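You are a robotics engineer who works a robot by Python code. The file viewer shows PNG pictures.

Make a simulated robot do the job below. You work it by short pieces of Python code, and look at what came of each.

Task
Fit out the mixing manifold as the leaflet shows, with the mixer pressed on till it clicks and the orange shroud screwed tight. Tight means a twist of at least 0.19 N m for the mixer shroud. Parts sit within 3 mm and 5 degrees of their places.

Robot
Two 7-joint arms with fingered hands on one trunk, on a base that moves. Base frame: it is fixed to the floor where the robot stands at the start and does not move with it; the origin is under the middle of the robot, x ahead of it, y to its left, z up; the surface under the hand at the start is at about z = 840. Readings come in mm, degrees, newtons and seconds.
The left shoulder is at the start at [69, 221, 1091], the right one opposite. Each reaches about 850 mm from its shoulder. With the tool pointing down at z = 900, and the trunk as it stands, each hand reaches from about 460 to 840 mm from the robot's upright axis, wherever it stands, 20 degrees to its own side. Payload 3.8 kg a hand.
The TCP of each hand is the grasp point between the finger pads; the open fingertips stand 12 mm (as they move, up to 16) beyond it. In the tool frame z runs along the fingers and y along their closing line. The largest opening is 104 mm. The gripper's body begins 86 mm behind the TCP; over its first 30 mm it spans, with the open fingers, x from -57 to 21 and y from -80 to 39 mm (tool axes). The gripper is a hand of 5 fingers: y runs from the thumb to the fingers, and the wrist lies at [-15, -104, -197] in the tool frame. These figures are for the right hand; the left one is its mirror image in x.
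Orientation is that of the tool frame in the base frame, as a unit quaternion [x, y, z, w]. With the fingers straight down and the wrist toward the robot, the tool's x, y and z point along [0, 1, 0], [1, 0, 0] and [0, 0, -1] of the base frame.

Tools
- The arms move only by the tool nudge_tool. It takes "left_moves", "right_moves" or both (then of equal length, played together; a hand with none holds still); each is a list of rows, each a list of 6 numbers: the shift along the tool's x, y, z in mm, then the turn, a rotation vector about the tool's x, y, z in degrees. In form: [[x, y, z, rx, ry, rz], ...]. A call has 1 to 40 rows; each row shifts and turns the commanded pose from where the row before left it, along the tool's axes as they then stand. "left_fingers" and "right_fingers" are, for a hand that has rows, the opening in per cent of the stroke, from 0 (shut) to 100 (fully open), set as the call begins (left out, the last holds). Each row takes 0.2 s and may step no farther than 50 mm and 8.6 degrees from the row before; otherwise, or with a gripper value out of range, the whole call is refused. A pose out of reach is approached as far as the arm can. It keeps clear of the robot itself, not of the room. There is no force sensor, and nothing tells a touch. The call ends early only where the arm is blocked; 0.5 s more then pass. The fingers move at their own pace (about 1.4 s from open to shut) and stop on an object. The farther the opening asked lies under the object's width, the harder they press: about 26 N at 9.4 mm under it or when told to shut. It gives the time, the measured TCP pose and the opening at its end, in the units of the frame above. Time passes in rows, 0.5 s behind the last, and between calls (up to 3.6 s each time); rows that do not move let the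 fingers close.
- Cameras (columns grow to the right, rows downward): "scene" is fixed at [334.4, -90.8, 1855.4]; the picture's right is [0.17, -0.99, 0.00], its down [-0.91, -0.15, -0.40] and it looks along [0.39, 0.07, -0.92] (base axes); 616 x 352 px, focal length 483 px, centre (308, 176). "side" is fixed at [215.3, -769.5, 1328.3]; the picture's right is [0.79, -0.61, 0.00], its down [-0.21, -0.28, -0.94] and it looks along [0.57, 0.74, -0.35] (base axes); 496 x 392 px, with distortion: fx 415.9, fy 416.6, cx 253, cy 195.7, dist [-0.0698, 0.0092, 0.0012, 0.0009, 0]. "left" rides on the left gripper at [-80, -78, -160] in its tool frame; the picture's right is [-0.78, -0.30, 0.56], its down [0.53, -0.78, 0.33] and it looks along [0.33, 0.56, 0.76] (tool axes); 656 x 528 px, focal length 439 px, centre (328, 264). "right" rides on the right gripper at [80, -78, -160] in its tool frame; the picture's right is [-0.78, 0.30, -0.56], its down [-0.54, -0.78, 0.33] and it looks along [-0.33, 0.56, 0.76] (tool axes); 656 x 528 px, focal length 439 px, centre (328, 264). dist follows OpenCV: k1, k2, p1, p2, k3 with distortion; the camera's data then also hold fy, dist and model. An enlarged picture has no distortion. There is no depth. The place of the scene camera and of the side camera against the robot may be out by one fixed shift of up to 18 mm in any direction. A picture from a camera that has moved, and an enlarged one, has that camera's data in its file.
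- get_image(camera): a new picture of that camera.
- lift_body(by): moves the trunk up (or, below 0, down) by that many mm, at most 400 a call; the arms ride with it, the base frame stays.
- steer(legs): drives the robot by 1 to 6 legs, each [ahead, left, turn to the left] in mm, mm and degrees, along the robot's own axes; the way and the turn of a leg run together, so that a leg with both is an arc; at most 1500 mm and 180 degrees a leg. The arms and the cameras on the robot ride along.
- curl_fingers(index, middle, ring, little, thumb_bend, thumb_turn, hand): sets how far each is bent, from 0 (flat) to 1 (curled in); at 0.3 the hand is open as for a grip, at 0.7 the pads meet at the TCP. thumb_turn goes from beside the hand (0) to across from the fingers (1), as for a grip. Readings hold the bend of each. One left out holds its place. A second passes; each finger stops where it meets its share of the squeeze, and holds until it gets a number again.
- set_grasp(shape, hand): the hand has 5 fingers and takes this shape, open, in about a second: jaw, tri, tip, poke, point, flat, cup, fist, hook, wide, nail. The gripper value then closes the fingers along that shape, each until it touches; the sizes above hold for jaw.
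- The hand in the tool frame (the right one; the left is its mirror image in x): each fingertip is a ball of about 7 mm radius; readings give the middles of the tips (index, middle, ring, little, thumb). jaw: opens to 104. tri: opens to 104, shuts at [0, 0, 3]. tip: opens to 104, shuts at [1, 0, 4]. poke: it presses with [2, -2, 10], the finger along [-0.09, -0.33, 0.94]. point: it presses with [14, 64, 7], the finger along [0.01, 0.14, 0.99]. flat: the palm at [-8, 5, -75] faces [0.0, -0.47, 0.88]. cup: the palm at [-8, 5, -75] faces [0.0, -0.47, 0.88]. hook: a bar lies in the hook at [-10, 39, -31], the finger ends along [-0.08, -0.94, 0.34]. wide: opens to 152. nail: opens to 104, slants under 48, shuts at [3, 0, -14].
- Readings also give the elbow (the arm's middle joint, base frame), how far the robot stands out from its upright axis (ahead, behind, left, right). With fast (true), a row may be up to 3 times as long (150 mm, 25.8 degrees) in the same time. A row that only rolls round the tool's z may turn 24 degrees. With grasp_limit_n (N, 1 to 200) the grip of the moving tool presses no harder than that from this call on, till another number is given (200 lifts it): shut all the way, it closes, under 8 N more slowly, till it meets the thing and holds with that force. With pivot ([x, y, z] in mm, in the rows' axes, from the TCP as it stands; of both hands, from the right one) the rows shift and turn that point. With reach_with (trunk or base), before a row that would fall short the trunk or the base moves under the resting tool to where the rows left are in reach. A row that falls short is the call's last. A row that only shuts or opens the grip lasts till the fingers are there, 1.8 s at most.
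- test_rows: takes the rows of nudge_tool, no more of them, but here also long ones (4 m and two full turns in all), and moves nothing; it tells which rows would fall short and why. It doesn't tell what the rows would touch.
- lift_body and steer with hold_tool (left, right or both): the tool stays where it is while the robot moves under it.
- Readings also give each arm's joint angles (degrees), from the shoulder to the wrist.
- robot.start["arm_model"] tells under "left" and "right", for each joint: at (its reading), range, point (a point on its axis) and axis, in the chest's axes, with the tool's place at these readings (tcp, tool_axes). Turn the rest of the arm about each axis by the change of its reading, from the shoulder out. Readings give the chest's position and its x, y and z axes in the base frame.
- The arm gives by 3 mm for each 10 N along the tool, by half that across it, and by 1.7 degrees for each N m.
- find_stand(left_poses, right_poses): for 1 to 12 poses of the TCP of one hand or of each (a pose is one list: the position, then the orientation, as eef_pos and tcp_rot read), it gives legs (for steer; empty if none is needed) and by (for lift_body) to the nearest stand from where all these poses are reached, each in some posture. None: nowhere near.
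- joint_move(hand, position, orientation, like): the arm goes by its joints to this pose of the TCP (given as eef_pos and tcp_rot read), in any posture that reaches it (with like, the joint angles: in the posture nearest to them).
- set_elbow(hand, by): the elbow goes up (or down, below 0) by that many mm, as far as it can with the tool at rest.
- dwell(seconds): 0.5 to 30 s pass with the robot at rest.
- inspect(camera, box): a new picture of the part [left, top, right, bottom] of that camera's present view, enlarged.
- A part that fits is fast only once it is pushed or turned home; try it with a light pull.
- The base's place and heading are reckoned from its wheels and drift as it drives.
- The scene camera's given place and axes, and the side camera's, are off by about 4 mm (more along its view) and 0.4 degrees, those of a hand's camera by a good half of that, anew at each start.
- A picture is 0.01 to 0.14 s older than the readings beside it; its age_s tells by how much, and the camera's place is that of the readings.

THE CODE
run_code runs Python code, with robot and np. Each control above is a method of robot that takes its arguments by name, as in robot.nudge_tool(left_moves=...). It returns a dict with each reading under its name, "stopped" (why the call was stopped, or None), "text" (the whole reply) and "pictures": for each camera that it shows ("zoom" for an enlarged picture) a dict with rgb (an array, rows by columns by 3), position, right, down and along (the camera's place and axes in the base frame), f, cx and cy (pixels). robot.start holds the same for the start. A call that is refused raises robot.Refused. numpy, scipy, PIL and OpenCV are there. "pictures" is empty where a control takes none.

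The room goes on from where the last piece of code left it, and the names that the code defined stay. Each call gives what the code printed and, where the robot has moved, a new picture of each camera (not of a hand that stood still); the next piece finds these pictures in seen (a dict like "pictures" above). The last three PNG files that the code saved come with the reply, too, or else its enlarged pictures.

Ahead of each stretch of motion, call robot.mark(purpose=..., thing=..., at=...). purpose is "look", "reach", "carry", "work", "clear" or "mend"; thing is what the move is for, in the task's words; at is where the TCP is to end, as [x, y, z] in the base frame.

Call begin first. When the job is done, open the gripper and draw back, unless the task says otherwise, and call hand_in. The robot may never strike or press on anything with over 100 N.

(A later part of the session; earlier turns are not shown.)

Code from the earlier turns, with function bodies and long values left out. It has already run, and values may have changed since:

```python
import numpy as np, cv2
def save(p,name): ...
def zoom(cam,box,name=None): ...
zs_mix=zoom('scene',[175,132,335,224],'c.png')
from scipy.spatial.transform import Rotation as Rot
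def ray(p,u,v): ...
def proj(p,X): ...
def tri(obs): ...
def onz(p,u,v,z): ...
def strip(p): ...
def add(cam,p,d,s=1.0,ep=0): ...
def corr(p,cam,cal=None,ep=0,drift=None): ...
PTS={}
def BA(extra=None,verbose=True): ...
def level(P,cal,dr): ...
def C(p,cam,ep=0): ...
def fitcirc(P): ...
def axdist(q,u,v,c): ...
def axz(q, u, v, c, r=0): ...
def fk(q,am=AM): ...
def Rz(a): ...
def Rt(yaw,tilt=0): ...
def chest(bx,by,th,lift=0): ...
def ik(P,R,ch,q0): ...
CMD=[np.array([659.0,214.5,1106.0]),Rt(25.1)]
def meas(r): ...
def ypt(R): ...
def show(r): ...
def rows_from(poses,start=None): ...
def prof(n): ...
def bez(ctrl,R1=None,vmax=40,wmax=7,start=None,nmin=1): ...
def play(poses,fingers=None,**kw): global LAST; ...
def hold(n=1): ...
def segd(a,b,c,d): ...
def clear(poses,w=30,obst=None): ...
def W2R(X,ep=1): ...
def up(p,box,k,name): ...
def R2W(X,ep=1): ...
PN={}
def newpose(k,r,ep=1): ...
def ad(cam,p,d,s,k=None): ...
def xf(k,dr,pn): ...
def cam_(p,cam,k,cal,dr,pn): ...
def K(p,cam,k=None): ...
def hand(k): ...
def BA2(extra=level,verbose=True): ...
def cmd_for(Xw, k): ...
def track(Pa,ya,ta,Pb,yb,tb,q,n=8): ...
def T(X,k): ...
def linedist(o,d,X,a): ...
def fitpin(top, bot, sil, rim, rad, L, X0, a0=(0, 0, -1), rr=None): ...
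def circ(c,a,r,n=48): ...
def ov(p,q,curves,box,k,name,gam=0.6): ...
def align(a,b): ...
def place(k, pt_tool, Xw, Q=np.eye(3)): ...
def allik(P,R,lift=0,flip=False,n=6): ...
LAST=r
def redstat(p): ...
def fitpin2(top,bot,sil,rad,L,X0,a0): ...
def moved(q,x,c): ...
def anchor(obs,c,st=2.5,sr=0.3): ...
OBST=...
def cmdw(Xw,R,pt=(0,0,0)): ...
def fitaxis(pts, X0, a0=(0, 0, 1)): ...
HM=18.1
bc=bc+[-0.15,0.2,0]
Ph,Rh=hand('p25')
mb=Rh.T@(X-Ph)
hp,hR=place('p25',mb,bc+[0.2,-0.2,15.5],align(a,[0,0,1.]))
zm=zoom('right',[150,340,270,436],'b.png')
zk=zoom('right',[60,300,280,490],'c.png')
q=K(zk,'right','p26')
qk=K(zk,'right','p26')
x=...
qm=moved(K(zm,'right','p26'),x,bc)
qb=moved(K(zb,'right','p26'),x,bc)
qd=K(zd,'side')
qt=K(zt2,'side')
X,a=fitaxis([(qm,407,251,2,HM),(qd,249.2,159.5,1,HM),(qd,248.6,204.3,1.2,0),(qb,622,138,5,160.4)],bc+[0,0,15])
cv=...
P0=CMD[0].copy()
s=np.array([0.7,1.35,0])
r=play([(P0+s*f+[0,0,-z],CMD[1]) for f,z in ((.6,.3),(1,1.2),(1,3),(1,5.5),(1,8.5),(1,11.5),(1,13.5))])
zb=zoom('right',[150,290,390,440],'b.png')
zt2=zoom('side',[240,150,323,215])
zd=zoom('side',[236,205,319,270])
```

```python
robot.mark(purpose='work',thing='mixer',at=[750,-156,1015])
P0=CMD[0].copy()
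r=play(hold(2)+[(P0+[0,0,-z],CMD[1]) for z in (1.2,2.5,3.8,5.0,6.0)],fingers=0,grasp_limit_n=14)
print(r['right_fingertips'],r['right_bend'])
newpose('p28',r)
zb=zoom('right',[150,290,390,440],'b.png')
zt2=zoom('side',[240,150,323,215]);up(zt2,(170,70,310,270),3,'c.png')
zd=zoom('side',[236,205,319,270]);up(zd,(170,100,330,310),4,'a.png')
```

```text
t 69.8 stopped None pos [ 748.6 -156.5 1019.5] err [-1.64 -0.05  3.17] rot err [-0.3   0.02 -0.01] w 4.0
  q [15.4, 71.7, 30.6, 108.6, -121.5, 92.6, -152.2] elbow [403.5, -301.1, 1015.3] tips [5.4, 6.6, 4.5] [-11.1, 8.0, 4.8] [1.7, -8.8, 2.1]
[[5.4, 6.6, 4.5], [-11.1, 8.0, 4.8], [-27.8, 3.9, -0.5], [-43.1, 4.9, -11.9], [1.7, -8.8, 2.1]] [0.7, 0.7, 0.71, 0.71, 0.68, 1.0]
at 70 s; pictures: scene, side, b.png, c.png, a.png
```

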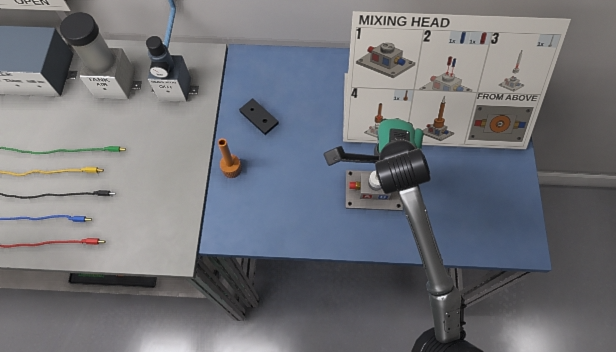

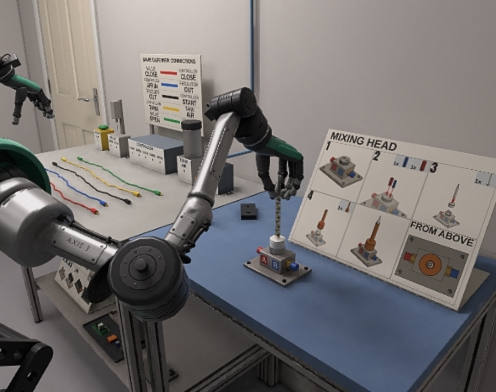

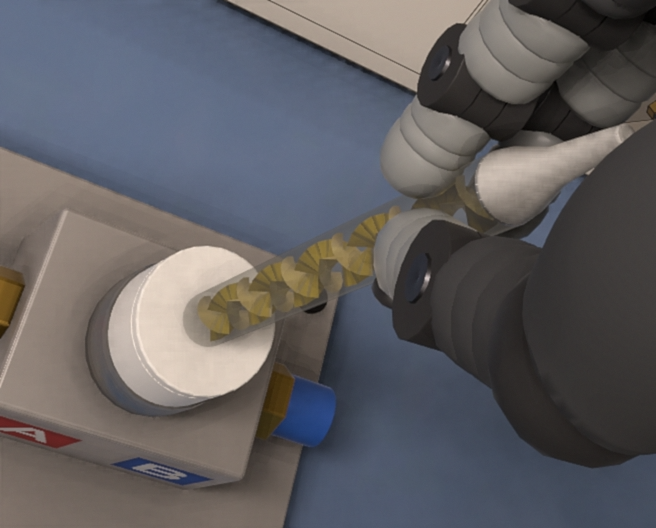

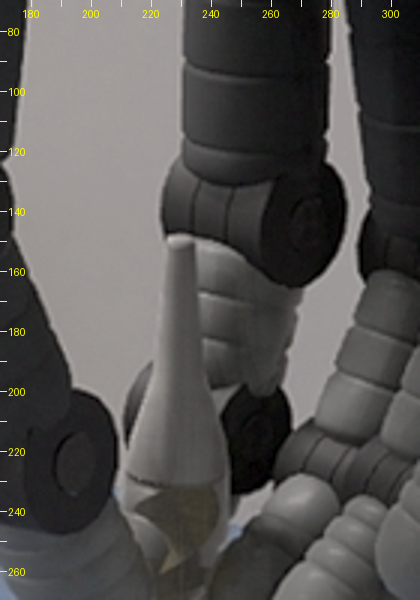

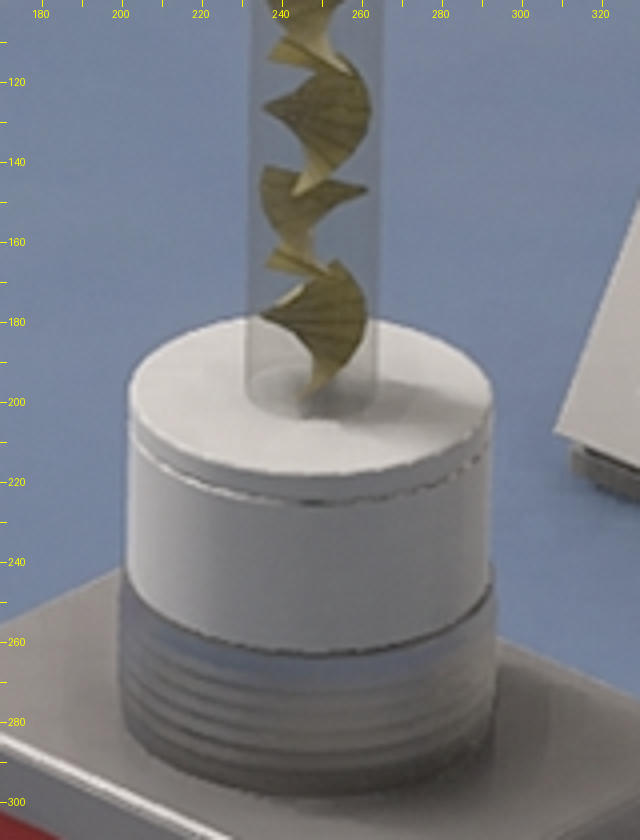

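```python
P0=CMD[0].copy();zd_prev=zd
r=play([(P0+[0,0,-z],CMD[1]) for z in (1.3,2.6,3.8)])
print(r['right_fingertips'],r['right_bend'])
zb=zoom('right',[150,290,390,440],'b.png')
zt2=zoom('side',[240,150,323,215]);up(zt2,(170,70,310,270),3,'c.png')
zd=zoom('side',[236,205,319,270]);up(zd,(170,100,330,310),4,'a.png')
def edge(p,x0,x1,y0,y1,sign):
    g=np.asarray(p['rgb']).astype(float).mean(2)[y0:y1,x0:x1].mean(1);d=sign*np.diff(g);i=int(np.argmax(d));w=np.clip(d[max(i-2,0):i+3],0,None)
    return round(float(y0+max(i-2,0)+0.5+(w*np.arange(len(w))).sum()/w.sum()),2)
print(edge(zd_prev,240,256,205,235,-1),edge(zd,240,256,205,235,-1))
```

```text
t 70.6 stopped None pos [ 747.9 -157.6 1018.6] err [-2.34 -1.15  6.07] rot err [-0.22 -0.38 -0.09] w 4.1
  q [15.1, 71.2, 31.0, 108.9, -121.9, 92.6, -152.3] elbow [397.8, -302.4, 1014.1] tips [5.4, 6.6, 4.5] [-11.1, 8.0, 4.8] [1.7, -8.8, 2.1]
[[5.4, 6.6, 4.5], [-11.1, 8.0, 4.8], [-27.8, 3.9, -0.5], [-43.1, 4.9, -11.9], [1.7, -8.8, 2.1]] [0.7, 0.7, 0.71, 0.71, 0.68, 1.0]
217.94 218.02
at 71 s; pictures: scene, side, b.png, c.png, a.png
```

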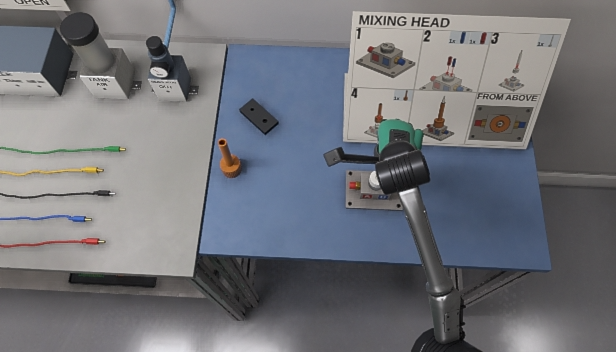

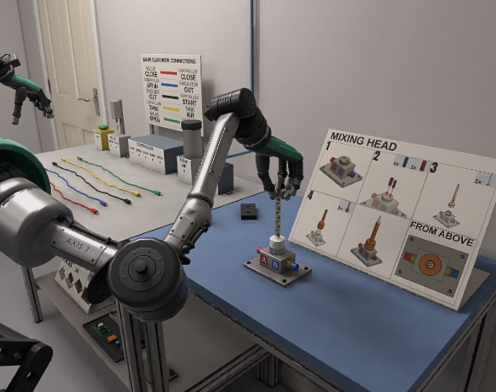

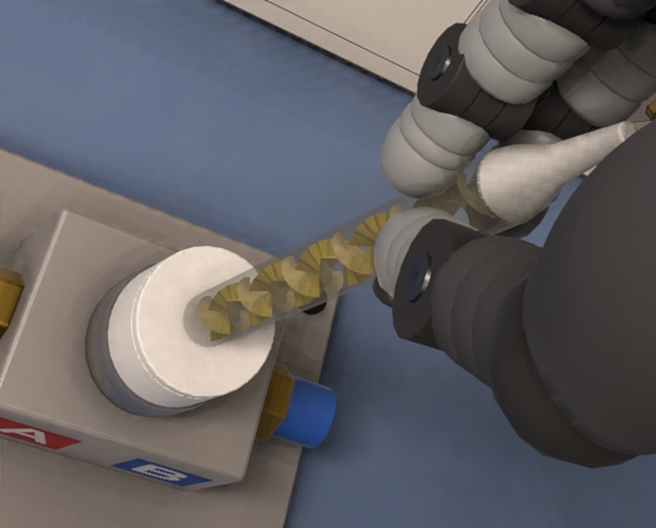

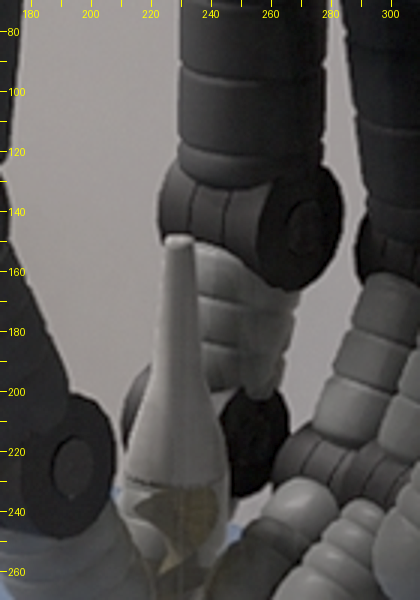

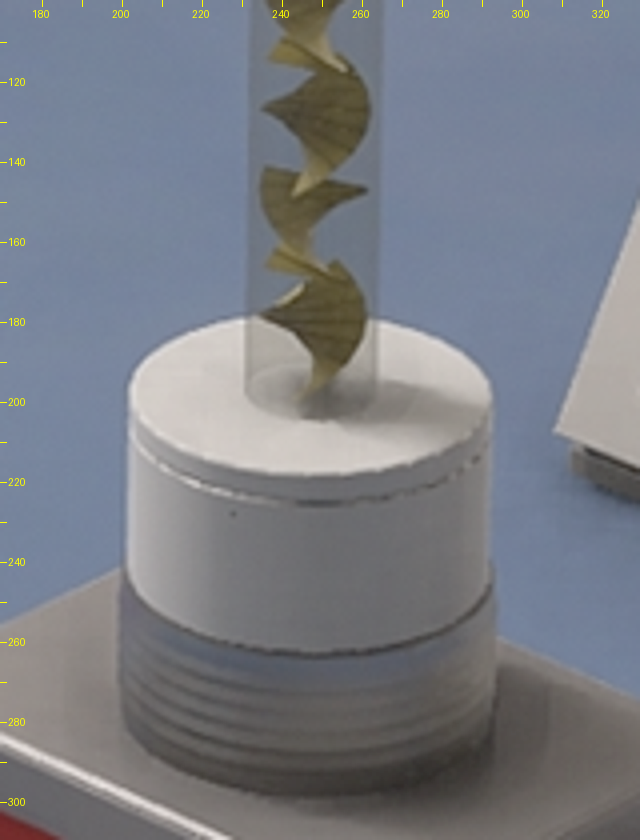

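```python
P0=CMD[0].copy()
r=play([(P0+[0,0,z],CMD[1]) for z in (2.0,4.0,5.6,6.7,7.6)])
print(r['right_fingertips'],r['right_bend'])
zb=zoom('right',[150,290,390,440],'b.png')
zt2=zoom('side',[240,150,323,215]);up(zt2,(170,70,310,270),3,'c.png')
zd=zoom('side',[236,205,319,270]);up(zd,(170,100,330,310),4,'a.png')
print(edge(zd,240,256,205,235,-1))
```

```text
t 72.0 stopped None pos [ 747.7 -157.5 1019.8] err [-2.54 -1.05 -0.33] rot err [-0.22  0.27 -0.01] w 3.8
  q [15.4, 72.0, 30.5, 108.6, -121.2, 92.8, -152.0] elbow [402.0, -306.5, 1014.9] tips [5.4, 6.6, 4.5] [-11.1, 8.0, 4.8] [1.7, -8.8, 2.1]
[[5.4, 6.6, 4.5], [-11.1, 8.0, 4.8], [-27.8, 3.9, -0.5], [-43.1, 4.9, -11.9], [1.7, -8.8, 2.1]] [0.7, 0.69, 0.71, 0.71, 0.68, 1.0]
218.07
at 72 s; pictures: scene, side, b.png, c.png, a.png
```

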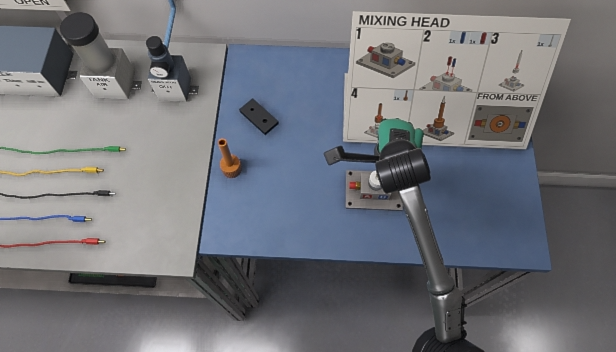

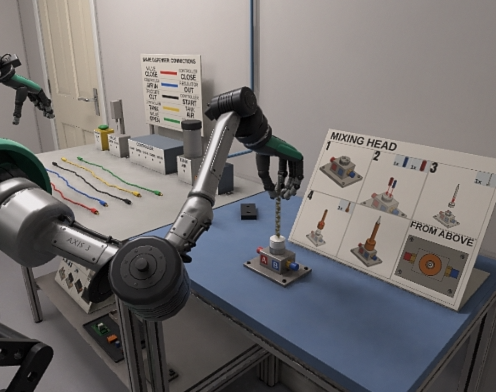

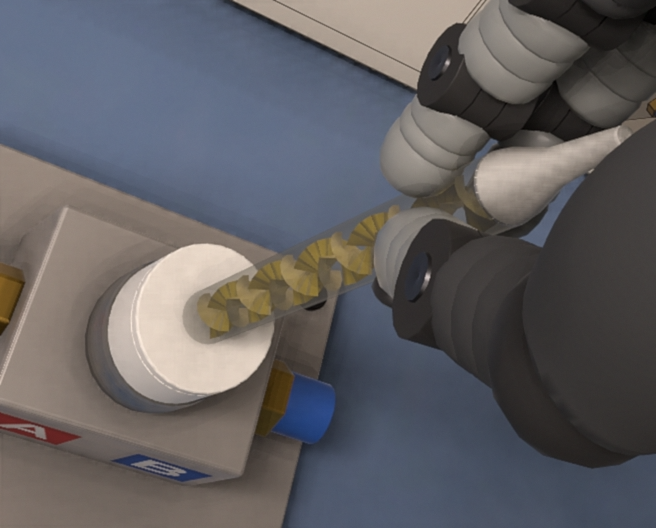

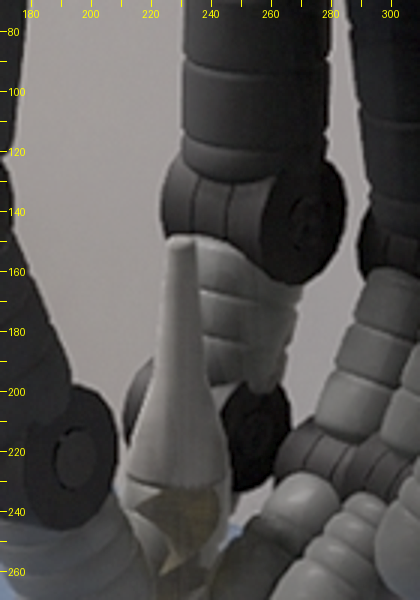

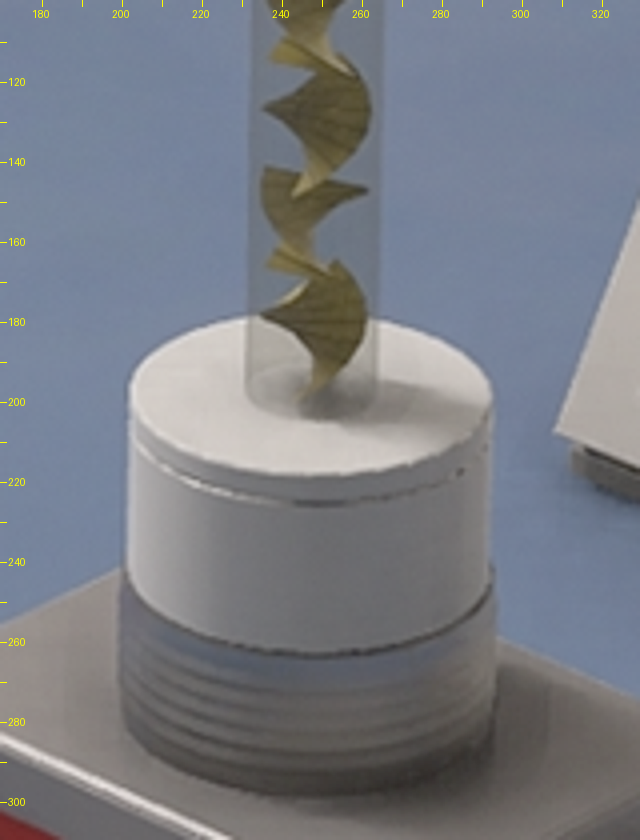

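```python
P0=CMD[0].copy()
r=play([(P0+[0,0,z],CMD[1]) for z in (0.6,1.2)])
zd=zoom('side',[236,205,319,270]);up(zd,(170,100,330,310),4,'a.png')
print(edge(zd,240,256,205,235,-1))
```

```text
t 72.9 stopped None pos [ 748.4 -157.3 1020.1] err [-1.84 -0.85 -1.23] rot err [-0.22  0.26  0.08] w 3.4
  q [15.5, 72.1, 30.5, 108.4, -121.0, 92.7, -152.1] elbow [402.3, -303.4, 1019.3] tips [6.2, 5.4, 3.9] [-10.5, 6.8, 3.2] [0.1, -9.4, 1.5]
218.17
at 73 s; pictures: scene, side, a.png
```

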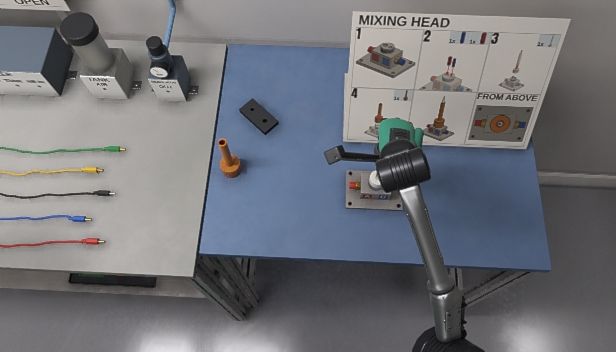

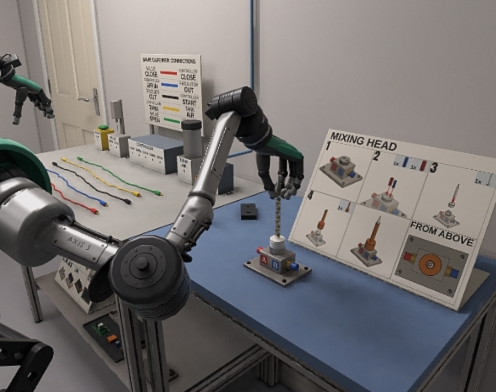

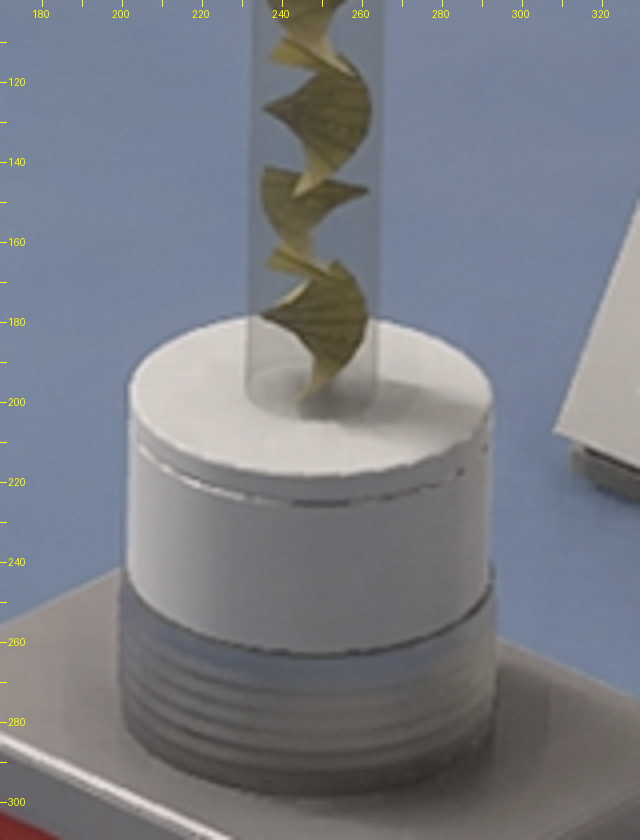

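```python
robot.mark(purpose='clear',thing='mixer',at=[748,-157,1090])
P0=CMD[0].copy()
Rs=Rt(5)
hp=cmdw(PTS['shtop']+[0,0,-4],Rs,(-2.6,1.0,0));print(hp)
rel=[(P0+[0,0,-1.0],CMD[1]),(P0+[0,0,-1.6],CMD[1]),(P0+[0,0,-1.6],CMD[1])]
path=bez([P0+[0,0,110],P0+[0,20,120],[hp[0],hp[1]-30,1130],[hp[0],hp[1],1080],hp],Rs,vmax=36,start=rel[-1])
mxf=W2R(bc)
OBST={'mixer':(np.array([mxf[0],mxf[1],900]),np.array([mxf[0],mxf[1],1055]),4),'shroud':OBST['shroud']}
clear(path,w=42)
for P,R in path: print(P.round(0),end=' ')
t=robot.test_rows(right_moves=rows_from(rel+path))['text'];print(t)
```

```text
[746.37 166.23 969.38]
{'thumb-mixer': 9, 'thumb-shroud': 3, 'thenar-mixer': 42, 'thenar-shroud': 57} end q [ -29.  143.   38.  100.  -92.   56. -103.] elbow [ 485. -130. 1262.]
[ 750. -156. 1030.] [ 750. -155. 1053.] [ 750. -144. 1087.] [ 750. -117. 1108.] [ 749.  -83. 1118.] [ 749.  -48. 1120.] [ 748.  -13. 1119.] [ 748.   22. 1114.] [ 748.   57. 1107.] [ 747.   90. 1095.] [ 747.  120. 1078.] [ 747.  146. 1053.] [ 746.  161. 1022.] [746. 165. 993.] [746. 166. 975.] [746. 166. 969.] every row is in reach
right fingertips at the last pose, as now bent (base frame): [[751.0, 172.0, 965.0], [753.0, 155.0, 965.0], [750.0, 138.0, 969.0], [754.0, 123.0, 981.0], [735.0, 166.0, 967.0]]
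at 73 s; pictures: scene, side
```

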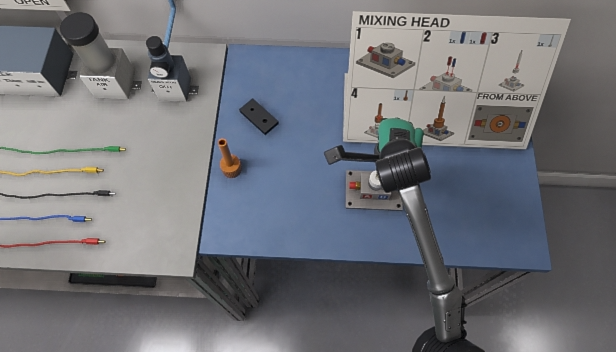

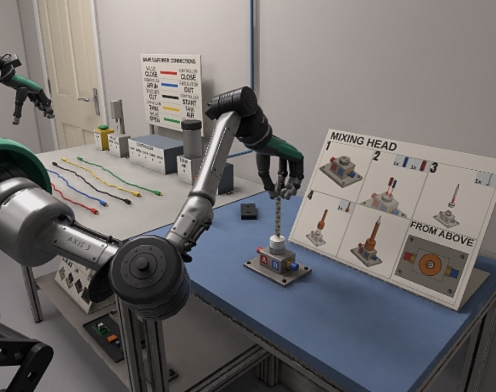

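```python
r=play(rel+bez([P0+[0,0,62]],vmax=26,start=rel[-1]),fingers=45)
robot.mark(purpose='reach',thing='orange shroud',at=[float(hp[0]),float(hp[1]),959])
path=bez([CMD[0]+[0,60,30],[hp[0],hp[1]-20,1110],[hp[0],hp[1],1070],hp],Rs,vmax=38)
r=play(path)
newpose('p29',r)
zb=zoom('right',[170,250,390,430],'b.png')
zc=zoom('side',[140,145,250,235],'c.png')
zmx=zoom('side',[225,160,335,285]);zsx=zoom('scene',[345,115,445,210],'a.png')
```

```text
t 74.9 stopped None pos [ 748.3 -156.9 1083.9] err [-1.94 -0.45  0.57] rot err [-0.3   0.35  0.15] w 47.2
  q [21.2, 85.5, 25.8, 102.6, -109.9, 91.5, -149.8] elbow [402.6, -314.6, 1084.9] tips [6.0, 30.3, 3.9] [-10.4, 31.0, 3.7] [0.1, -32.6, 3.0]
t 78.1 stopped None pos [745.5 166.5 970. ] err [-0.87  0.27  0.62] rot err [-0.08 -0.08 -0.22] w 47.2
  q [-35.1, 138.1, 47.4, 100.5, -98.5, 62.5, -102.9] elbow [496.3, -143.8, 1234.7] tips [6.0, 30.3, 3.9] [-10.4, 31.0, 3.7] [0.1, -32.6, 3.0]
at 78 s; pictures: scene, right, side, b.png, c.png, a.png
```

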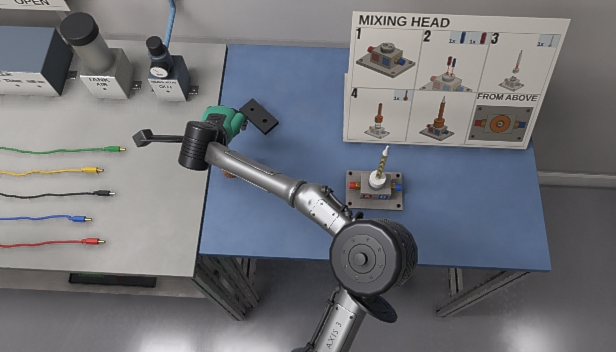

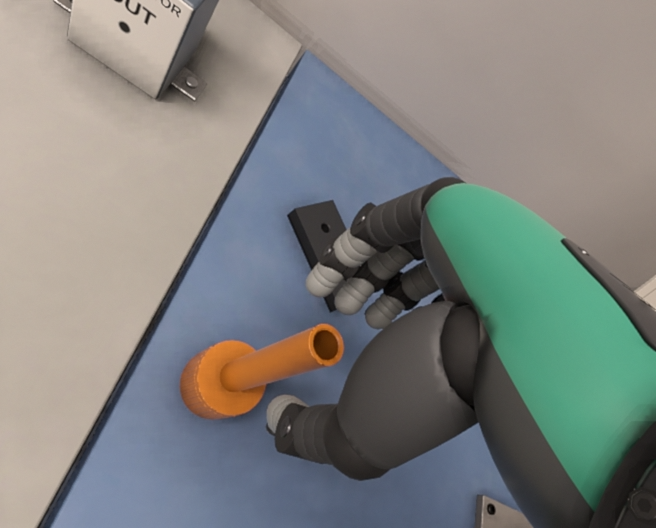

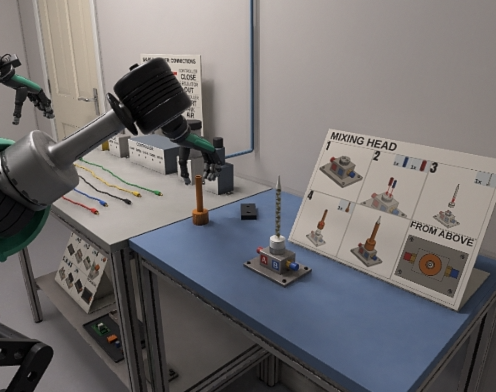

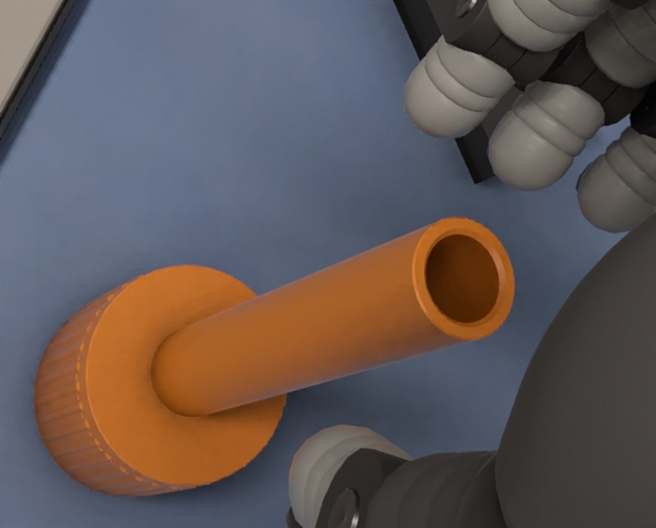

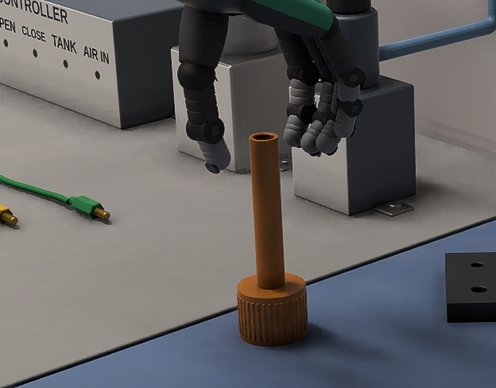

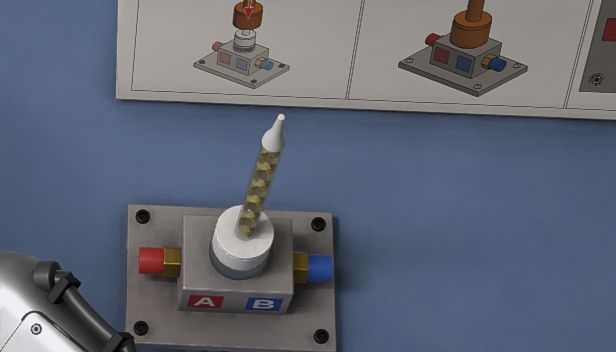

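```python
zt3=zoom('side',[240,150,323,215]);up(zt3,(190,120,270,260),5,'a.png')
zs3=zoom('scene',[360,130,420,164],'b.png')
ad('right',zb,dict(shtop=(463,278.5),shnut=(187,375.5)),2,'p29');ad('side',zc,dict(shtop=(264,136),shnut=(271,285)),1.5);ad('scene',zs_mix,dict(shnut=(212.5,120)),1.5)
ad('right',zb,{(6.0,30.3,3.9):(447,95),(-10.4,31.0,3.7):(531,147)},5,'p29')
ad('right',seen['right'],dict(H3=(333,200),H4=(296,209.5),bFL=(491,509),pFL=(478,494)),1.0,'p29')
BA2(verbose=False)
print(PTS['shtop'],PTS['shnut'],T(PTS['shtop'],'p29'),T(PTS['shnut'],'p29'))
qb=K(zb,'right','p29');Ph,Rh=hand('p29')
for uv in [(447,95),(531,147)]: print(T(onz(qb,*uv,Ph[2]-3.8),'p29'))
```

```text
[746.04 158.16 973.62] [745.1  158.37 873.15] [-3.33 -0.22 -2.78] [-2.78 -1.27 97.69]
[ 6.67 29.29  3.82]
[-10.84  29.94   3.86]
at 78 s; pictures: a.png, b.png
```

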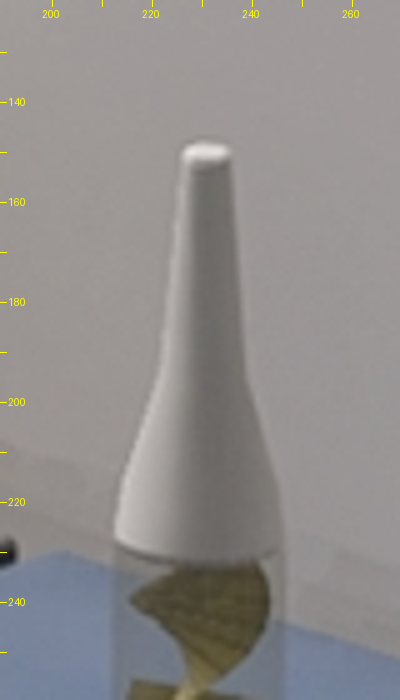

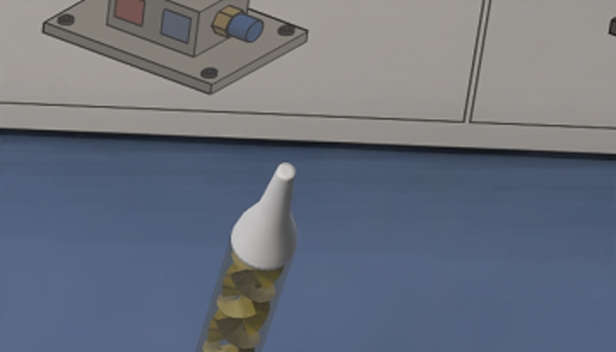

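```python
MT,e=tri([(K(zt3,'side'),231,150),(K(zs3,'scene'),286,171)]);bc=(PTS['A']+PTS['B'])/2+[-0.2,0.7,0];print('mixer tip',MT,e,MT-bc)
d=T(PTS['shtop'],'p29')-np.array([-2.5,0.7,-15])
tgt=CMD[0]+CMD[1]@d
r=play(bez([tgt],vmax=6),fingers=28)
r=play(hold(1),fingers=0,grasp_limit_n=7.5)
print(r['right_fingertips'],r['right_bend'])
newpose('p30',r)
zb=zoom('right',[170,250,390,430],'b.png')
zc=zoom('side',[140,145,250,235],'c.png')
```

```text
mixer tip [ 748.42 -164.44 1058.04] [0.3, 0.3] [  0.21   0.15 160.33]
t 79.4 stopped None pos [743.9 166.5 958. ] err [-1.62  1.18  0.84] rot err [-0.07 -0.25 -0.22] w 29.6
  q [-35.7, 138.0, 46.5, 101.3, -99.8, 61.4, -101.5] elbow [497.6, -145.1, 1231.8] tips [5.8, 20.2, 3.8] [-11.3, 20.5, 3.7] [1.0, -20.1, 1.9]
t 80.9 stopped None pos [743.9 166.5 958. ] err [-1.62  1.18  0.84] rot err [-0.07 -0.25 -0.22] w 8.9
  q [-35.7, 138.0, 46.5, 101.4, -99.8, 61.5, -101.5] elbow [497.6, -145.1, 1231.8] tips [5.9, 11.0, 4.2] [-11.7, 10.6, 4.7] [-0.6, -14.2, 2.9]
[[5.9, 11.0, 4.2], [-11.7, 10.6, 4.7], [-27.3, 4.7, -0.4], [-43.1, 7.0, -13.0], [-0.6, -14.2, 2.9]] [0.66, 0.66, 0.71, 0.71, 0.65, 1.0]
at 81 s; pictures: scene, right, side, b.png, c.png
```

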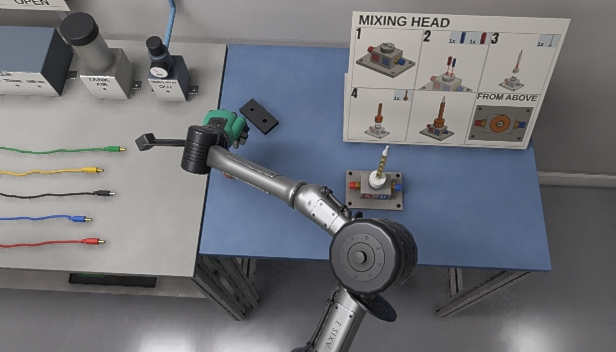

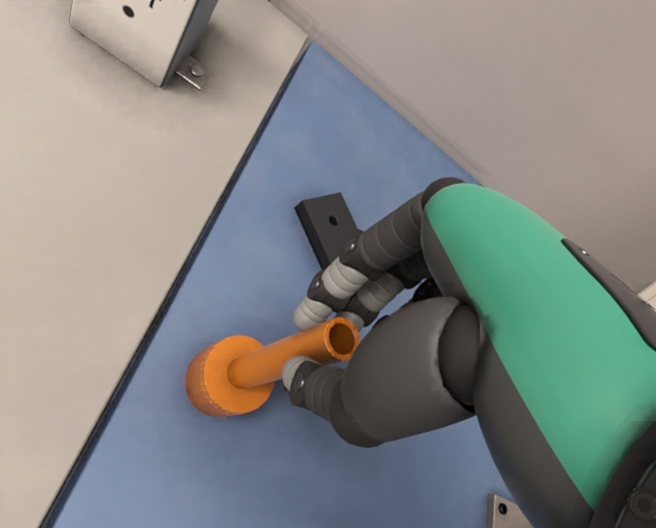

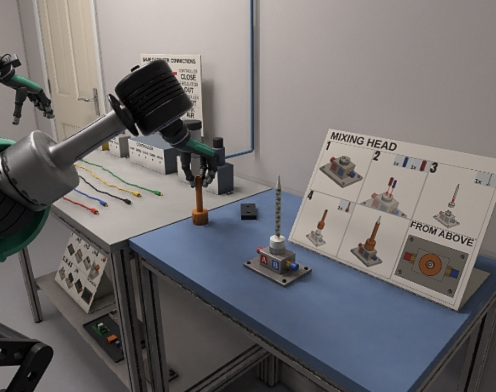

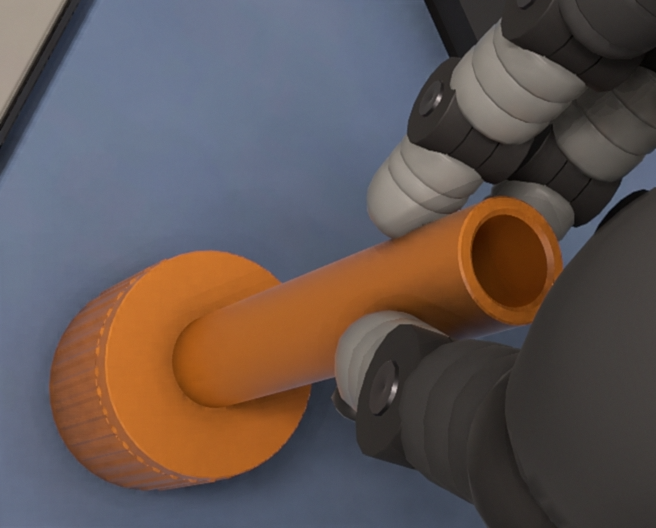

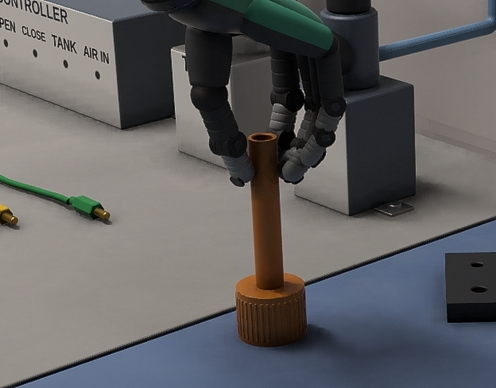

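```python
robot.mark(purpose='carry',thing='orange shroud',at=[750,-157,1015])
Pm0,Rm0=meas(LAST)
r=robot.lift_body(by=200);LAST=r;print(r['text'])
zb=zoom('right',[170,250,390,430],'b.png')
```

```text
t: 83.9
left_eef_pos: [439.6, 599.7, 1305.9]
left_tcp_rot: [0.537, 0.843, -0.002, -0.001]
left_width: 103.7
left_shape: jaw
left_bend: [0.3, 0.3, 0.3, 0.3, 0.3, 0.97]
left_fingertips: [[-6.0, 57.9, 3.1], [10.7, 59.1, 4.5], [28.6, 60.1, -0.2], [43.0, 56.9, -18.8], [-0.2, -59.0, 2.0]]
left_joint angles: [69.2, 43.2, -21.1, 97.9, 51.6, -110.9, 22.3]
left_elbow: [134.1, 582.5, 1246.6]
right_eef_pos: [744.5, 164.3, 1155.7]
right_tcp_rot: [0.677, 0.736, 0.0, 0.0]
right_width: 9.4
right_shape: jaw
right_bend: [0.67, 0.66, 0.71, 0.71, 0.65, 1.0]
right_fingertips: [[5.9, 11.0, 4.2], [-12.0, 10.8, 3.3], [-27.3, 4.7, -0.4], [-43.1, 7.0, -13.0], [-0.6, -14.2, 2.9]]
right_joint angles: [-51.5, 146.7, 43.9, 87.1, -93.9, 55.0, -106.9]
right_elbow: [463.5, -120.5, 1442.0]
trunk travel left (down, up): [-375.0, 81.0]
robot x, y, heading: [101.4, 110.8, 25.1]
stands out: [654.0, 374.0, 490.0, 445.0]
chest position: [79.5, 100.8, 1303.5]
chest axes: [[0.9064, 0.4219, -0.0202], [-0.422, 0.9066, 0.0], [0.0183, 0.0085, 0.9998]]
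at 84 s; pictures: scene, right, left, side, b.png
```

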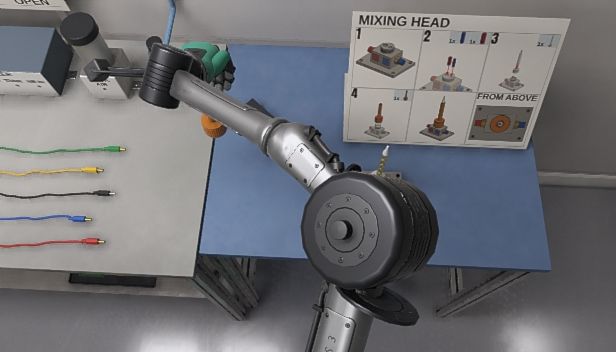

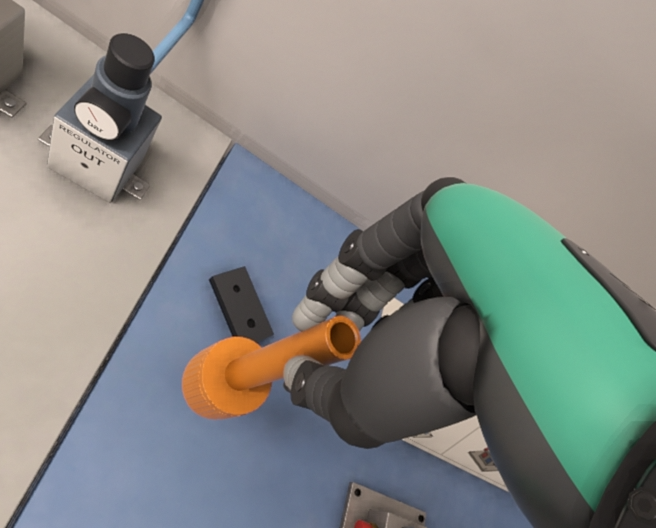

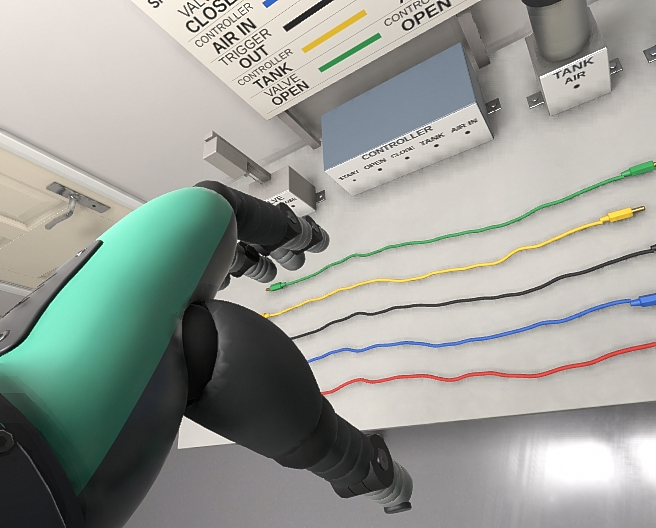

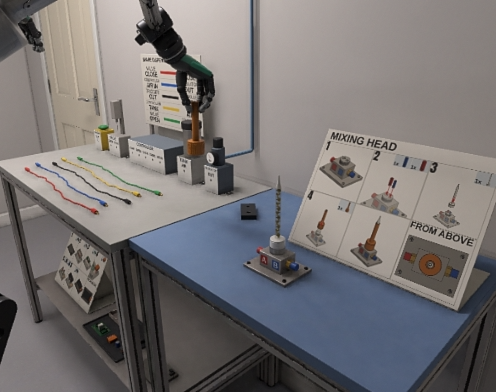

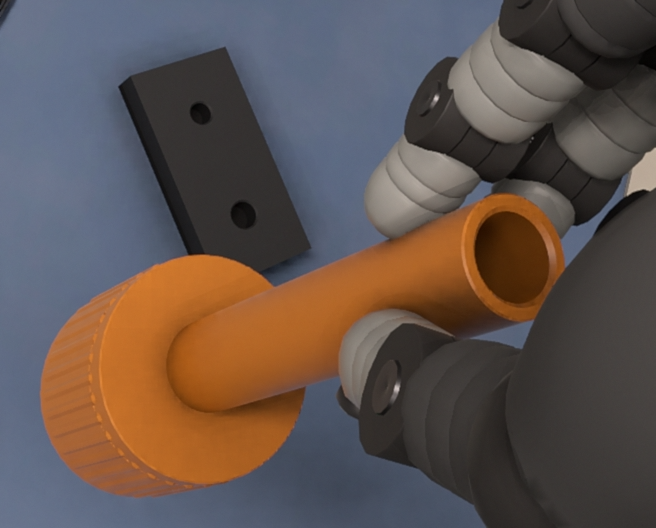

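```python
Pm,Rm_=meas(LAST);CMD[0]=Pm-np.array([-1.2,-0.5,0.3]);newpose('p31',LAST)
zc=zoom('side',[150,92,245,167]);up(zc,(170,20,320,370),3,'a.png')
ad('right',zb,dict(H3=(225,47),H4=(131,76.5),H2=(311,248),hB=(201,113),hR=(244,215)),1.5,'p31')
BA2(verbose=False);print(PN['p31'])
```

```text
[-0.27  0.52 -0.22  0.08  0.06  0.04]
at 84 s; pictures: a.png
```

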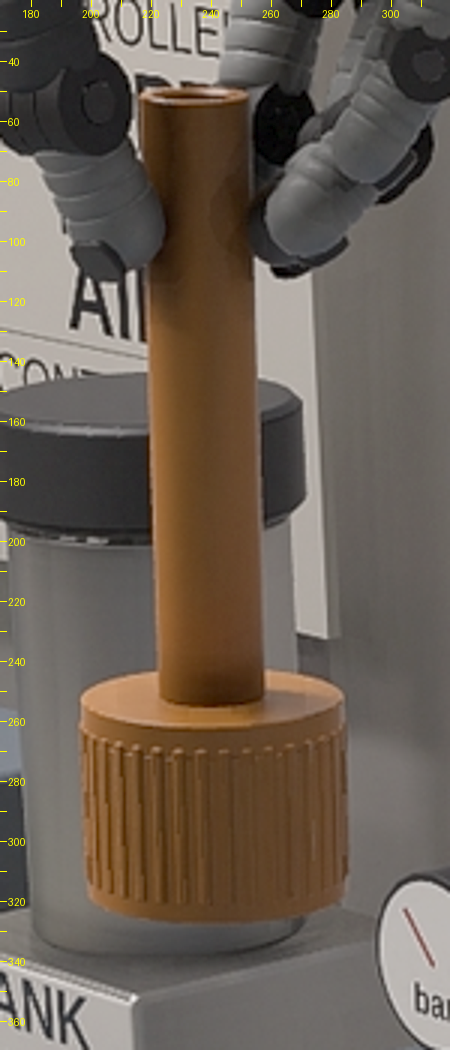

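```python
qb=K(zb,'right','p31');qc=K(zc,'side');Ph,Rh=hand('p31')
HN,HS=33.3,133.8
X,a=fitaxis([(qb,513,257.5,2,HS),(qb,202,370,2,HN),(qc,234.3,51.3,1,HS),(qc,240.6,252,1,HN),(qc,242.5,316,2,0)],Ph-[0,0,119])
sb=Rh.T@(X-Ph);sa=Rh.T@a;print('bottom',sb,'axis',sa,'top',sb+HS*sa,'world',a)
hp,hR=place('p31',sb,MT+[0,0,8],Rz(2)@align(a,[0,0,1.]));print(hp)
P0=CMD[0].copy()
path=bez([P0+[0,-70,55],[hp[0],hp[1]+70,hp[2]+25],hp],hR,vmax=34)
print([(round(P[1]),round(P[2])) for P,R in path])
t=robot.test_rows(right_moves=rows_from(path+[(hp+[0,0,-175],hR)]))['text'];print(t)
if t.startswith('every row'):
    r=play(path);newpose('p32',r)
    zb=zoom('right',[170,250,390,430],'b.png')
    zc=zoom('side',[225,105,340,205]);up(zc,(170,20,320,370),3,'a.png')
    zk=zoom('right',[60,280,280,480],'c.png')
```

```text
res [ 0.1 -0.1  1.4 -0.9 -0.3  0.2 -1.5  0.8 -0.9  0.4]
bottom [ -1.26  -2.18 116.55] axis [-0.01  0.03 -1.  ] top [ -2.67   1.22 -17.2 ] world [ 0.03 -0.01  1.  ]
[ 749.6  -157.64 1182.51]
[(158, 1161), (139, 1171), (109, 1182), (78, 1190), (47, 1195), (15, 1198), (-16, 1200), (-48, 1199), (-80, 1197), (-111, 1193), (-137, 1188), (-153, 1184), (-158, 1183)]
every row is in reach
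right fingertips at the last pose, as now bent (base frame): [[758.0, -150.0, 1005.0], [760.0, -168.0, 1005.0], [756.0, -185.0, 1009.0], [759.0, -199.0, 1022.0], [734.0, -159.0, 1006.0]]
t 86.9 stopped None pos [ 746.1 -157.4 1183.9] err [-3.5   0.24  1.39] rot err [-0.15  0.32 -0.03] w 9.5
  q [-20.4, 90.2, 33.6, 98.3, -106.1, 68.0, -152.1] elbow [353.8, -335.4, 1308.4] tips [5.9, 11.0, 4.2] [-12.0, 10.8, 3.3] [-0.6, -14.2, 2.9]
at 87 s; pictures: scene, right, side, b.png, a.png, c.png
```

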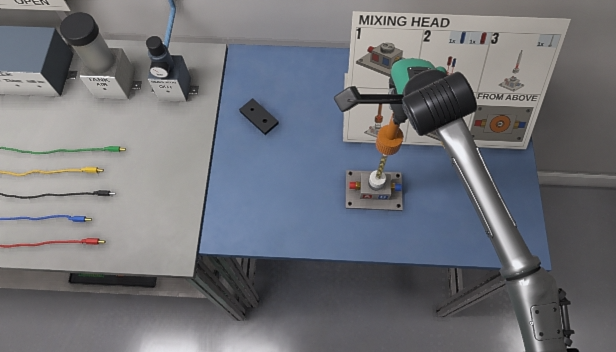

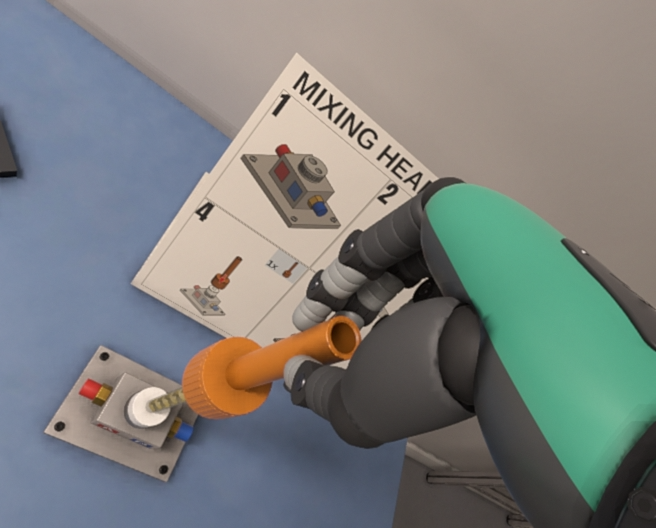

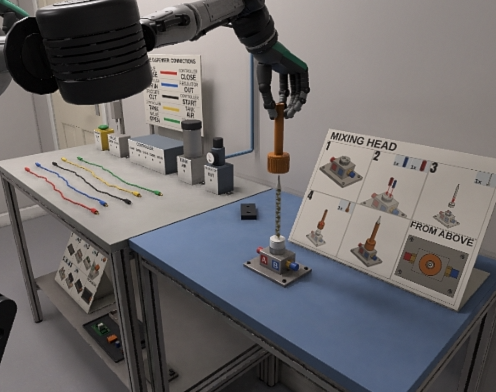

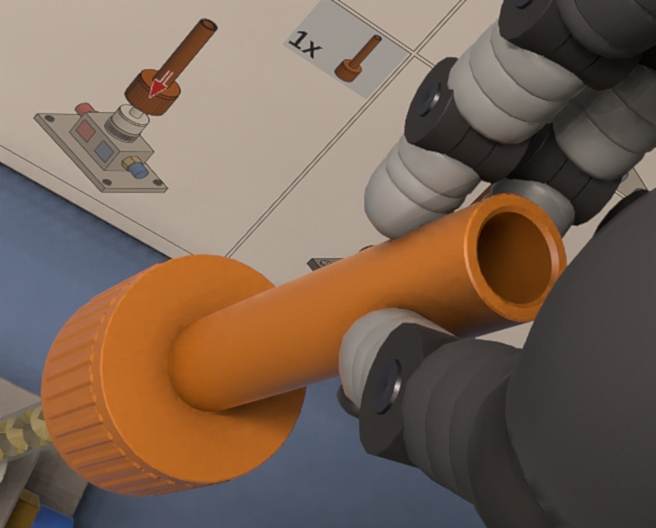

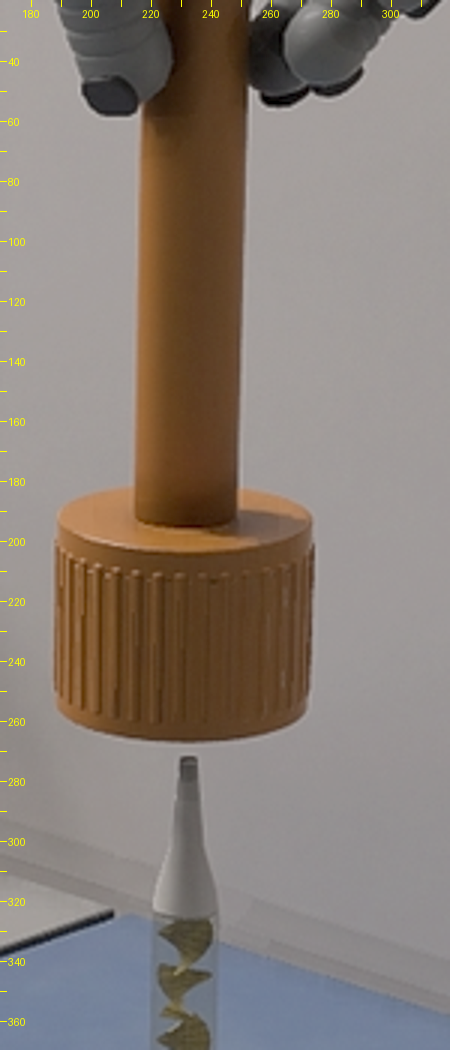

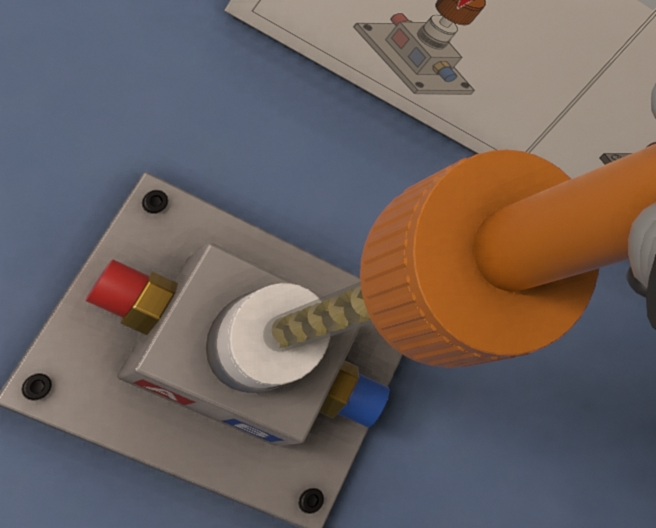

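```python
qk=K(zk,'right','p32')
x=anchor([(qk,PTS[n],u,v,1.2) for n,(u,v) in dict(bFL=(155,201),bNL=(37,386),bNR=(312,500),pFL=(145,173),pNL=(-1,401)).items()][:4],bc+[0,0,200],st=1.2,sr=0.12)
qb=moved(K(zb,'right','p32'),x,bc+[0,0,200]);qc=K(zc,'side');Ph,Rh=hand('p32')
X,a=fitaxis([(qb,515,257.5,2,HS),(qb,203.5,369,2,HN),(qc,231.6,192.5,1,HN),(qc,230.4,256,1.5,0),(qc,234.5,60,np.array([.7,50]),103)],MT+[0,0,8])
print('bottom-MT',X-MT,'axis',a,'top-MT',X+HS*a-MT, proj(qc,MT))
```

```text
anchor [ 0.33  1.35 -0.08  0.06 -0.02  0.01] res [-0.4  0.4 -0.3  0.1 -0.  -0.4  0.4 -0.5]
res [ 0.4 -0.1  1.3 -0.6 -0.8  1.5 -0.7 -0.2 -0.8 -0. ]
bottom-MT [-1.72  0.62  9.5 ] axis [ 0.   -0.01  1.  ] top-MT [ -1.12  -0.09 143.29] [232.28 272.56]
at 87 s; pictures: none, as the robot has not moved
```

```python
sb=Rh.T@(X-Ph);sa=Rh.T@a
hp,hR=place('p32',sb,MT+[0,0,-3],align(a,[0,0,1.]))
p1=[(CMD[0]+(hp-CMD[0])*f,Rot.from_rotvec(Rot.from_matrix(hR@CMD[1].T).as_rotvec()*f).as_matrix()@CMD[1]) for f in (0.35,1.0)]
p2=[(hp+[0,0,-z],hR) for z in (12,24,35,44,52,60,68,76,84,90,94)]
r=play(p1+p2);newpose('p33',r)
zb=zoom('right',[130,250,390,460],'b.png')
zc=zoom('side',[215,135,345,275]);up(zc,(170,0,320,390),3,'a.png')
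```

```text
t 89.9 stopped None pos [ 748.3 -158.8 1077.3] err [-2.5  -1.16  1.31] rot err [0.34 0.27 0.06] w 8.1
  q [-25.8, 86.8, 24.1, 99.6, -114.1, 54.1, -146.8] elbow [350.0, -338.2, 1286.8] tips [5.9, 11.0, 4.2] [-11.4, 12.2, 5.4] [-0.8, -13.7, 2.4]
at 90 s; pictures: scene, right, side, b.png, a.png
```

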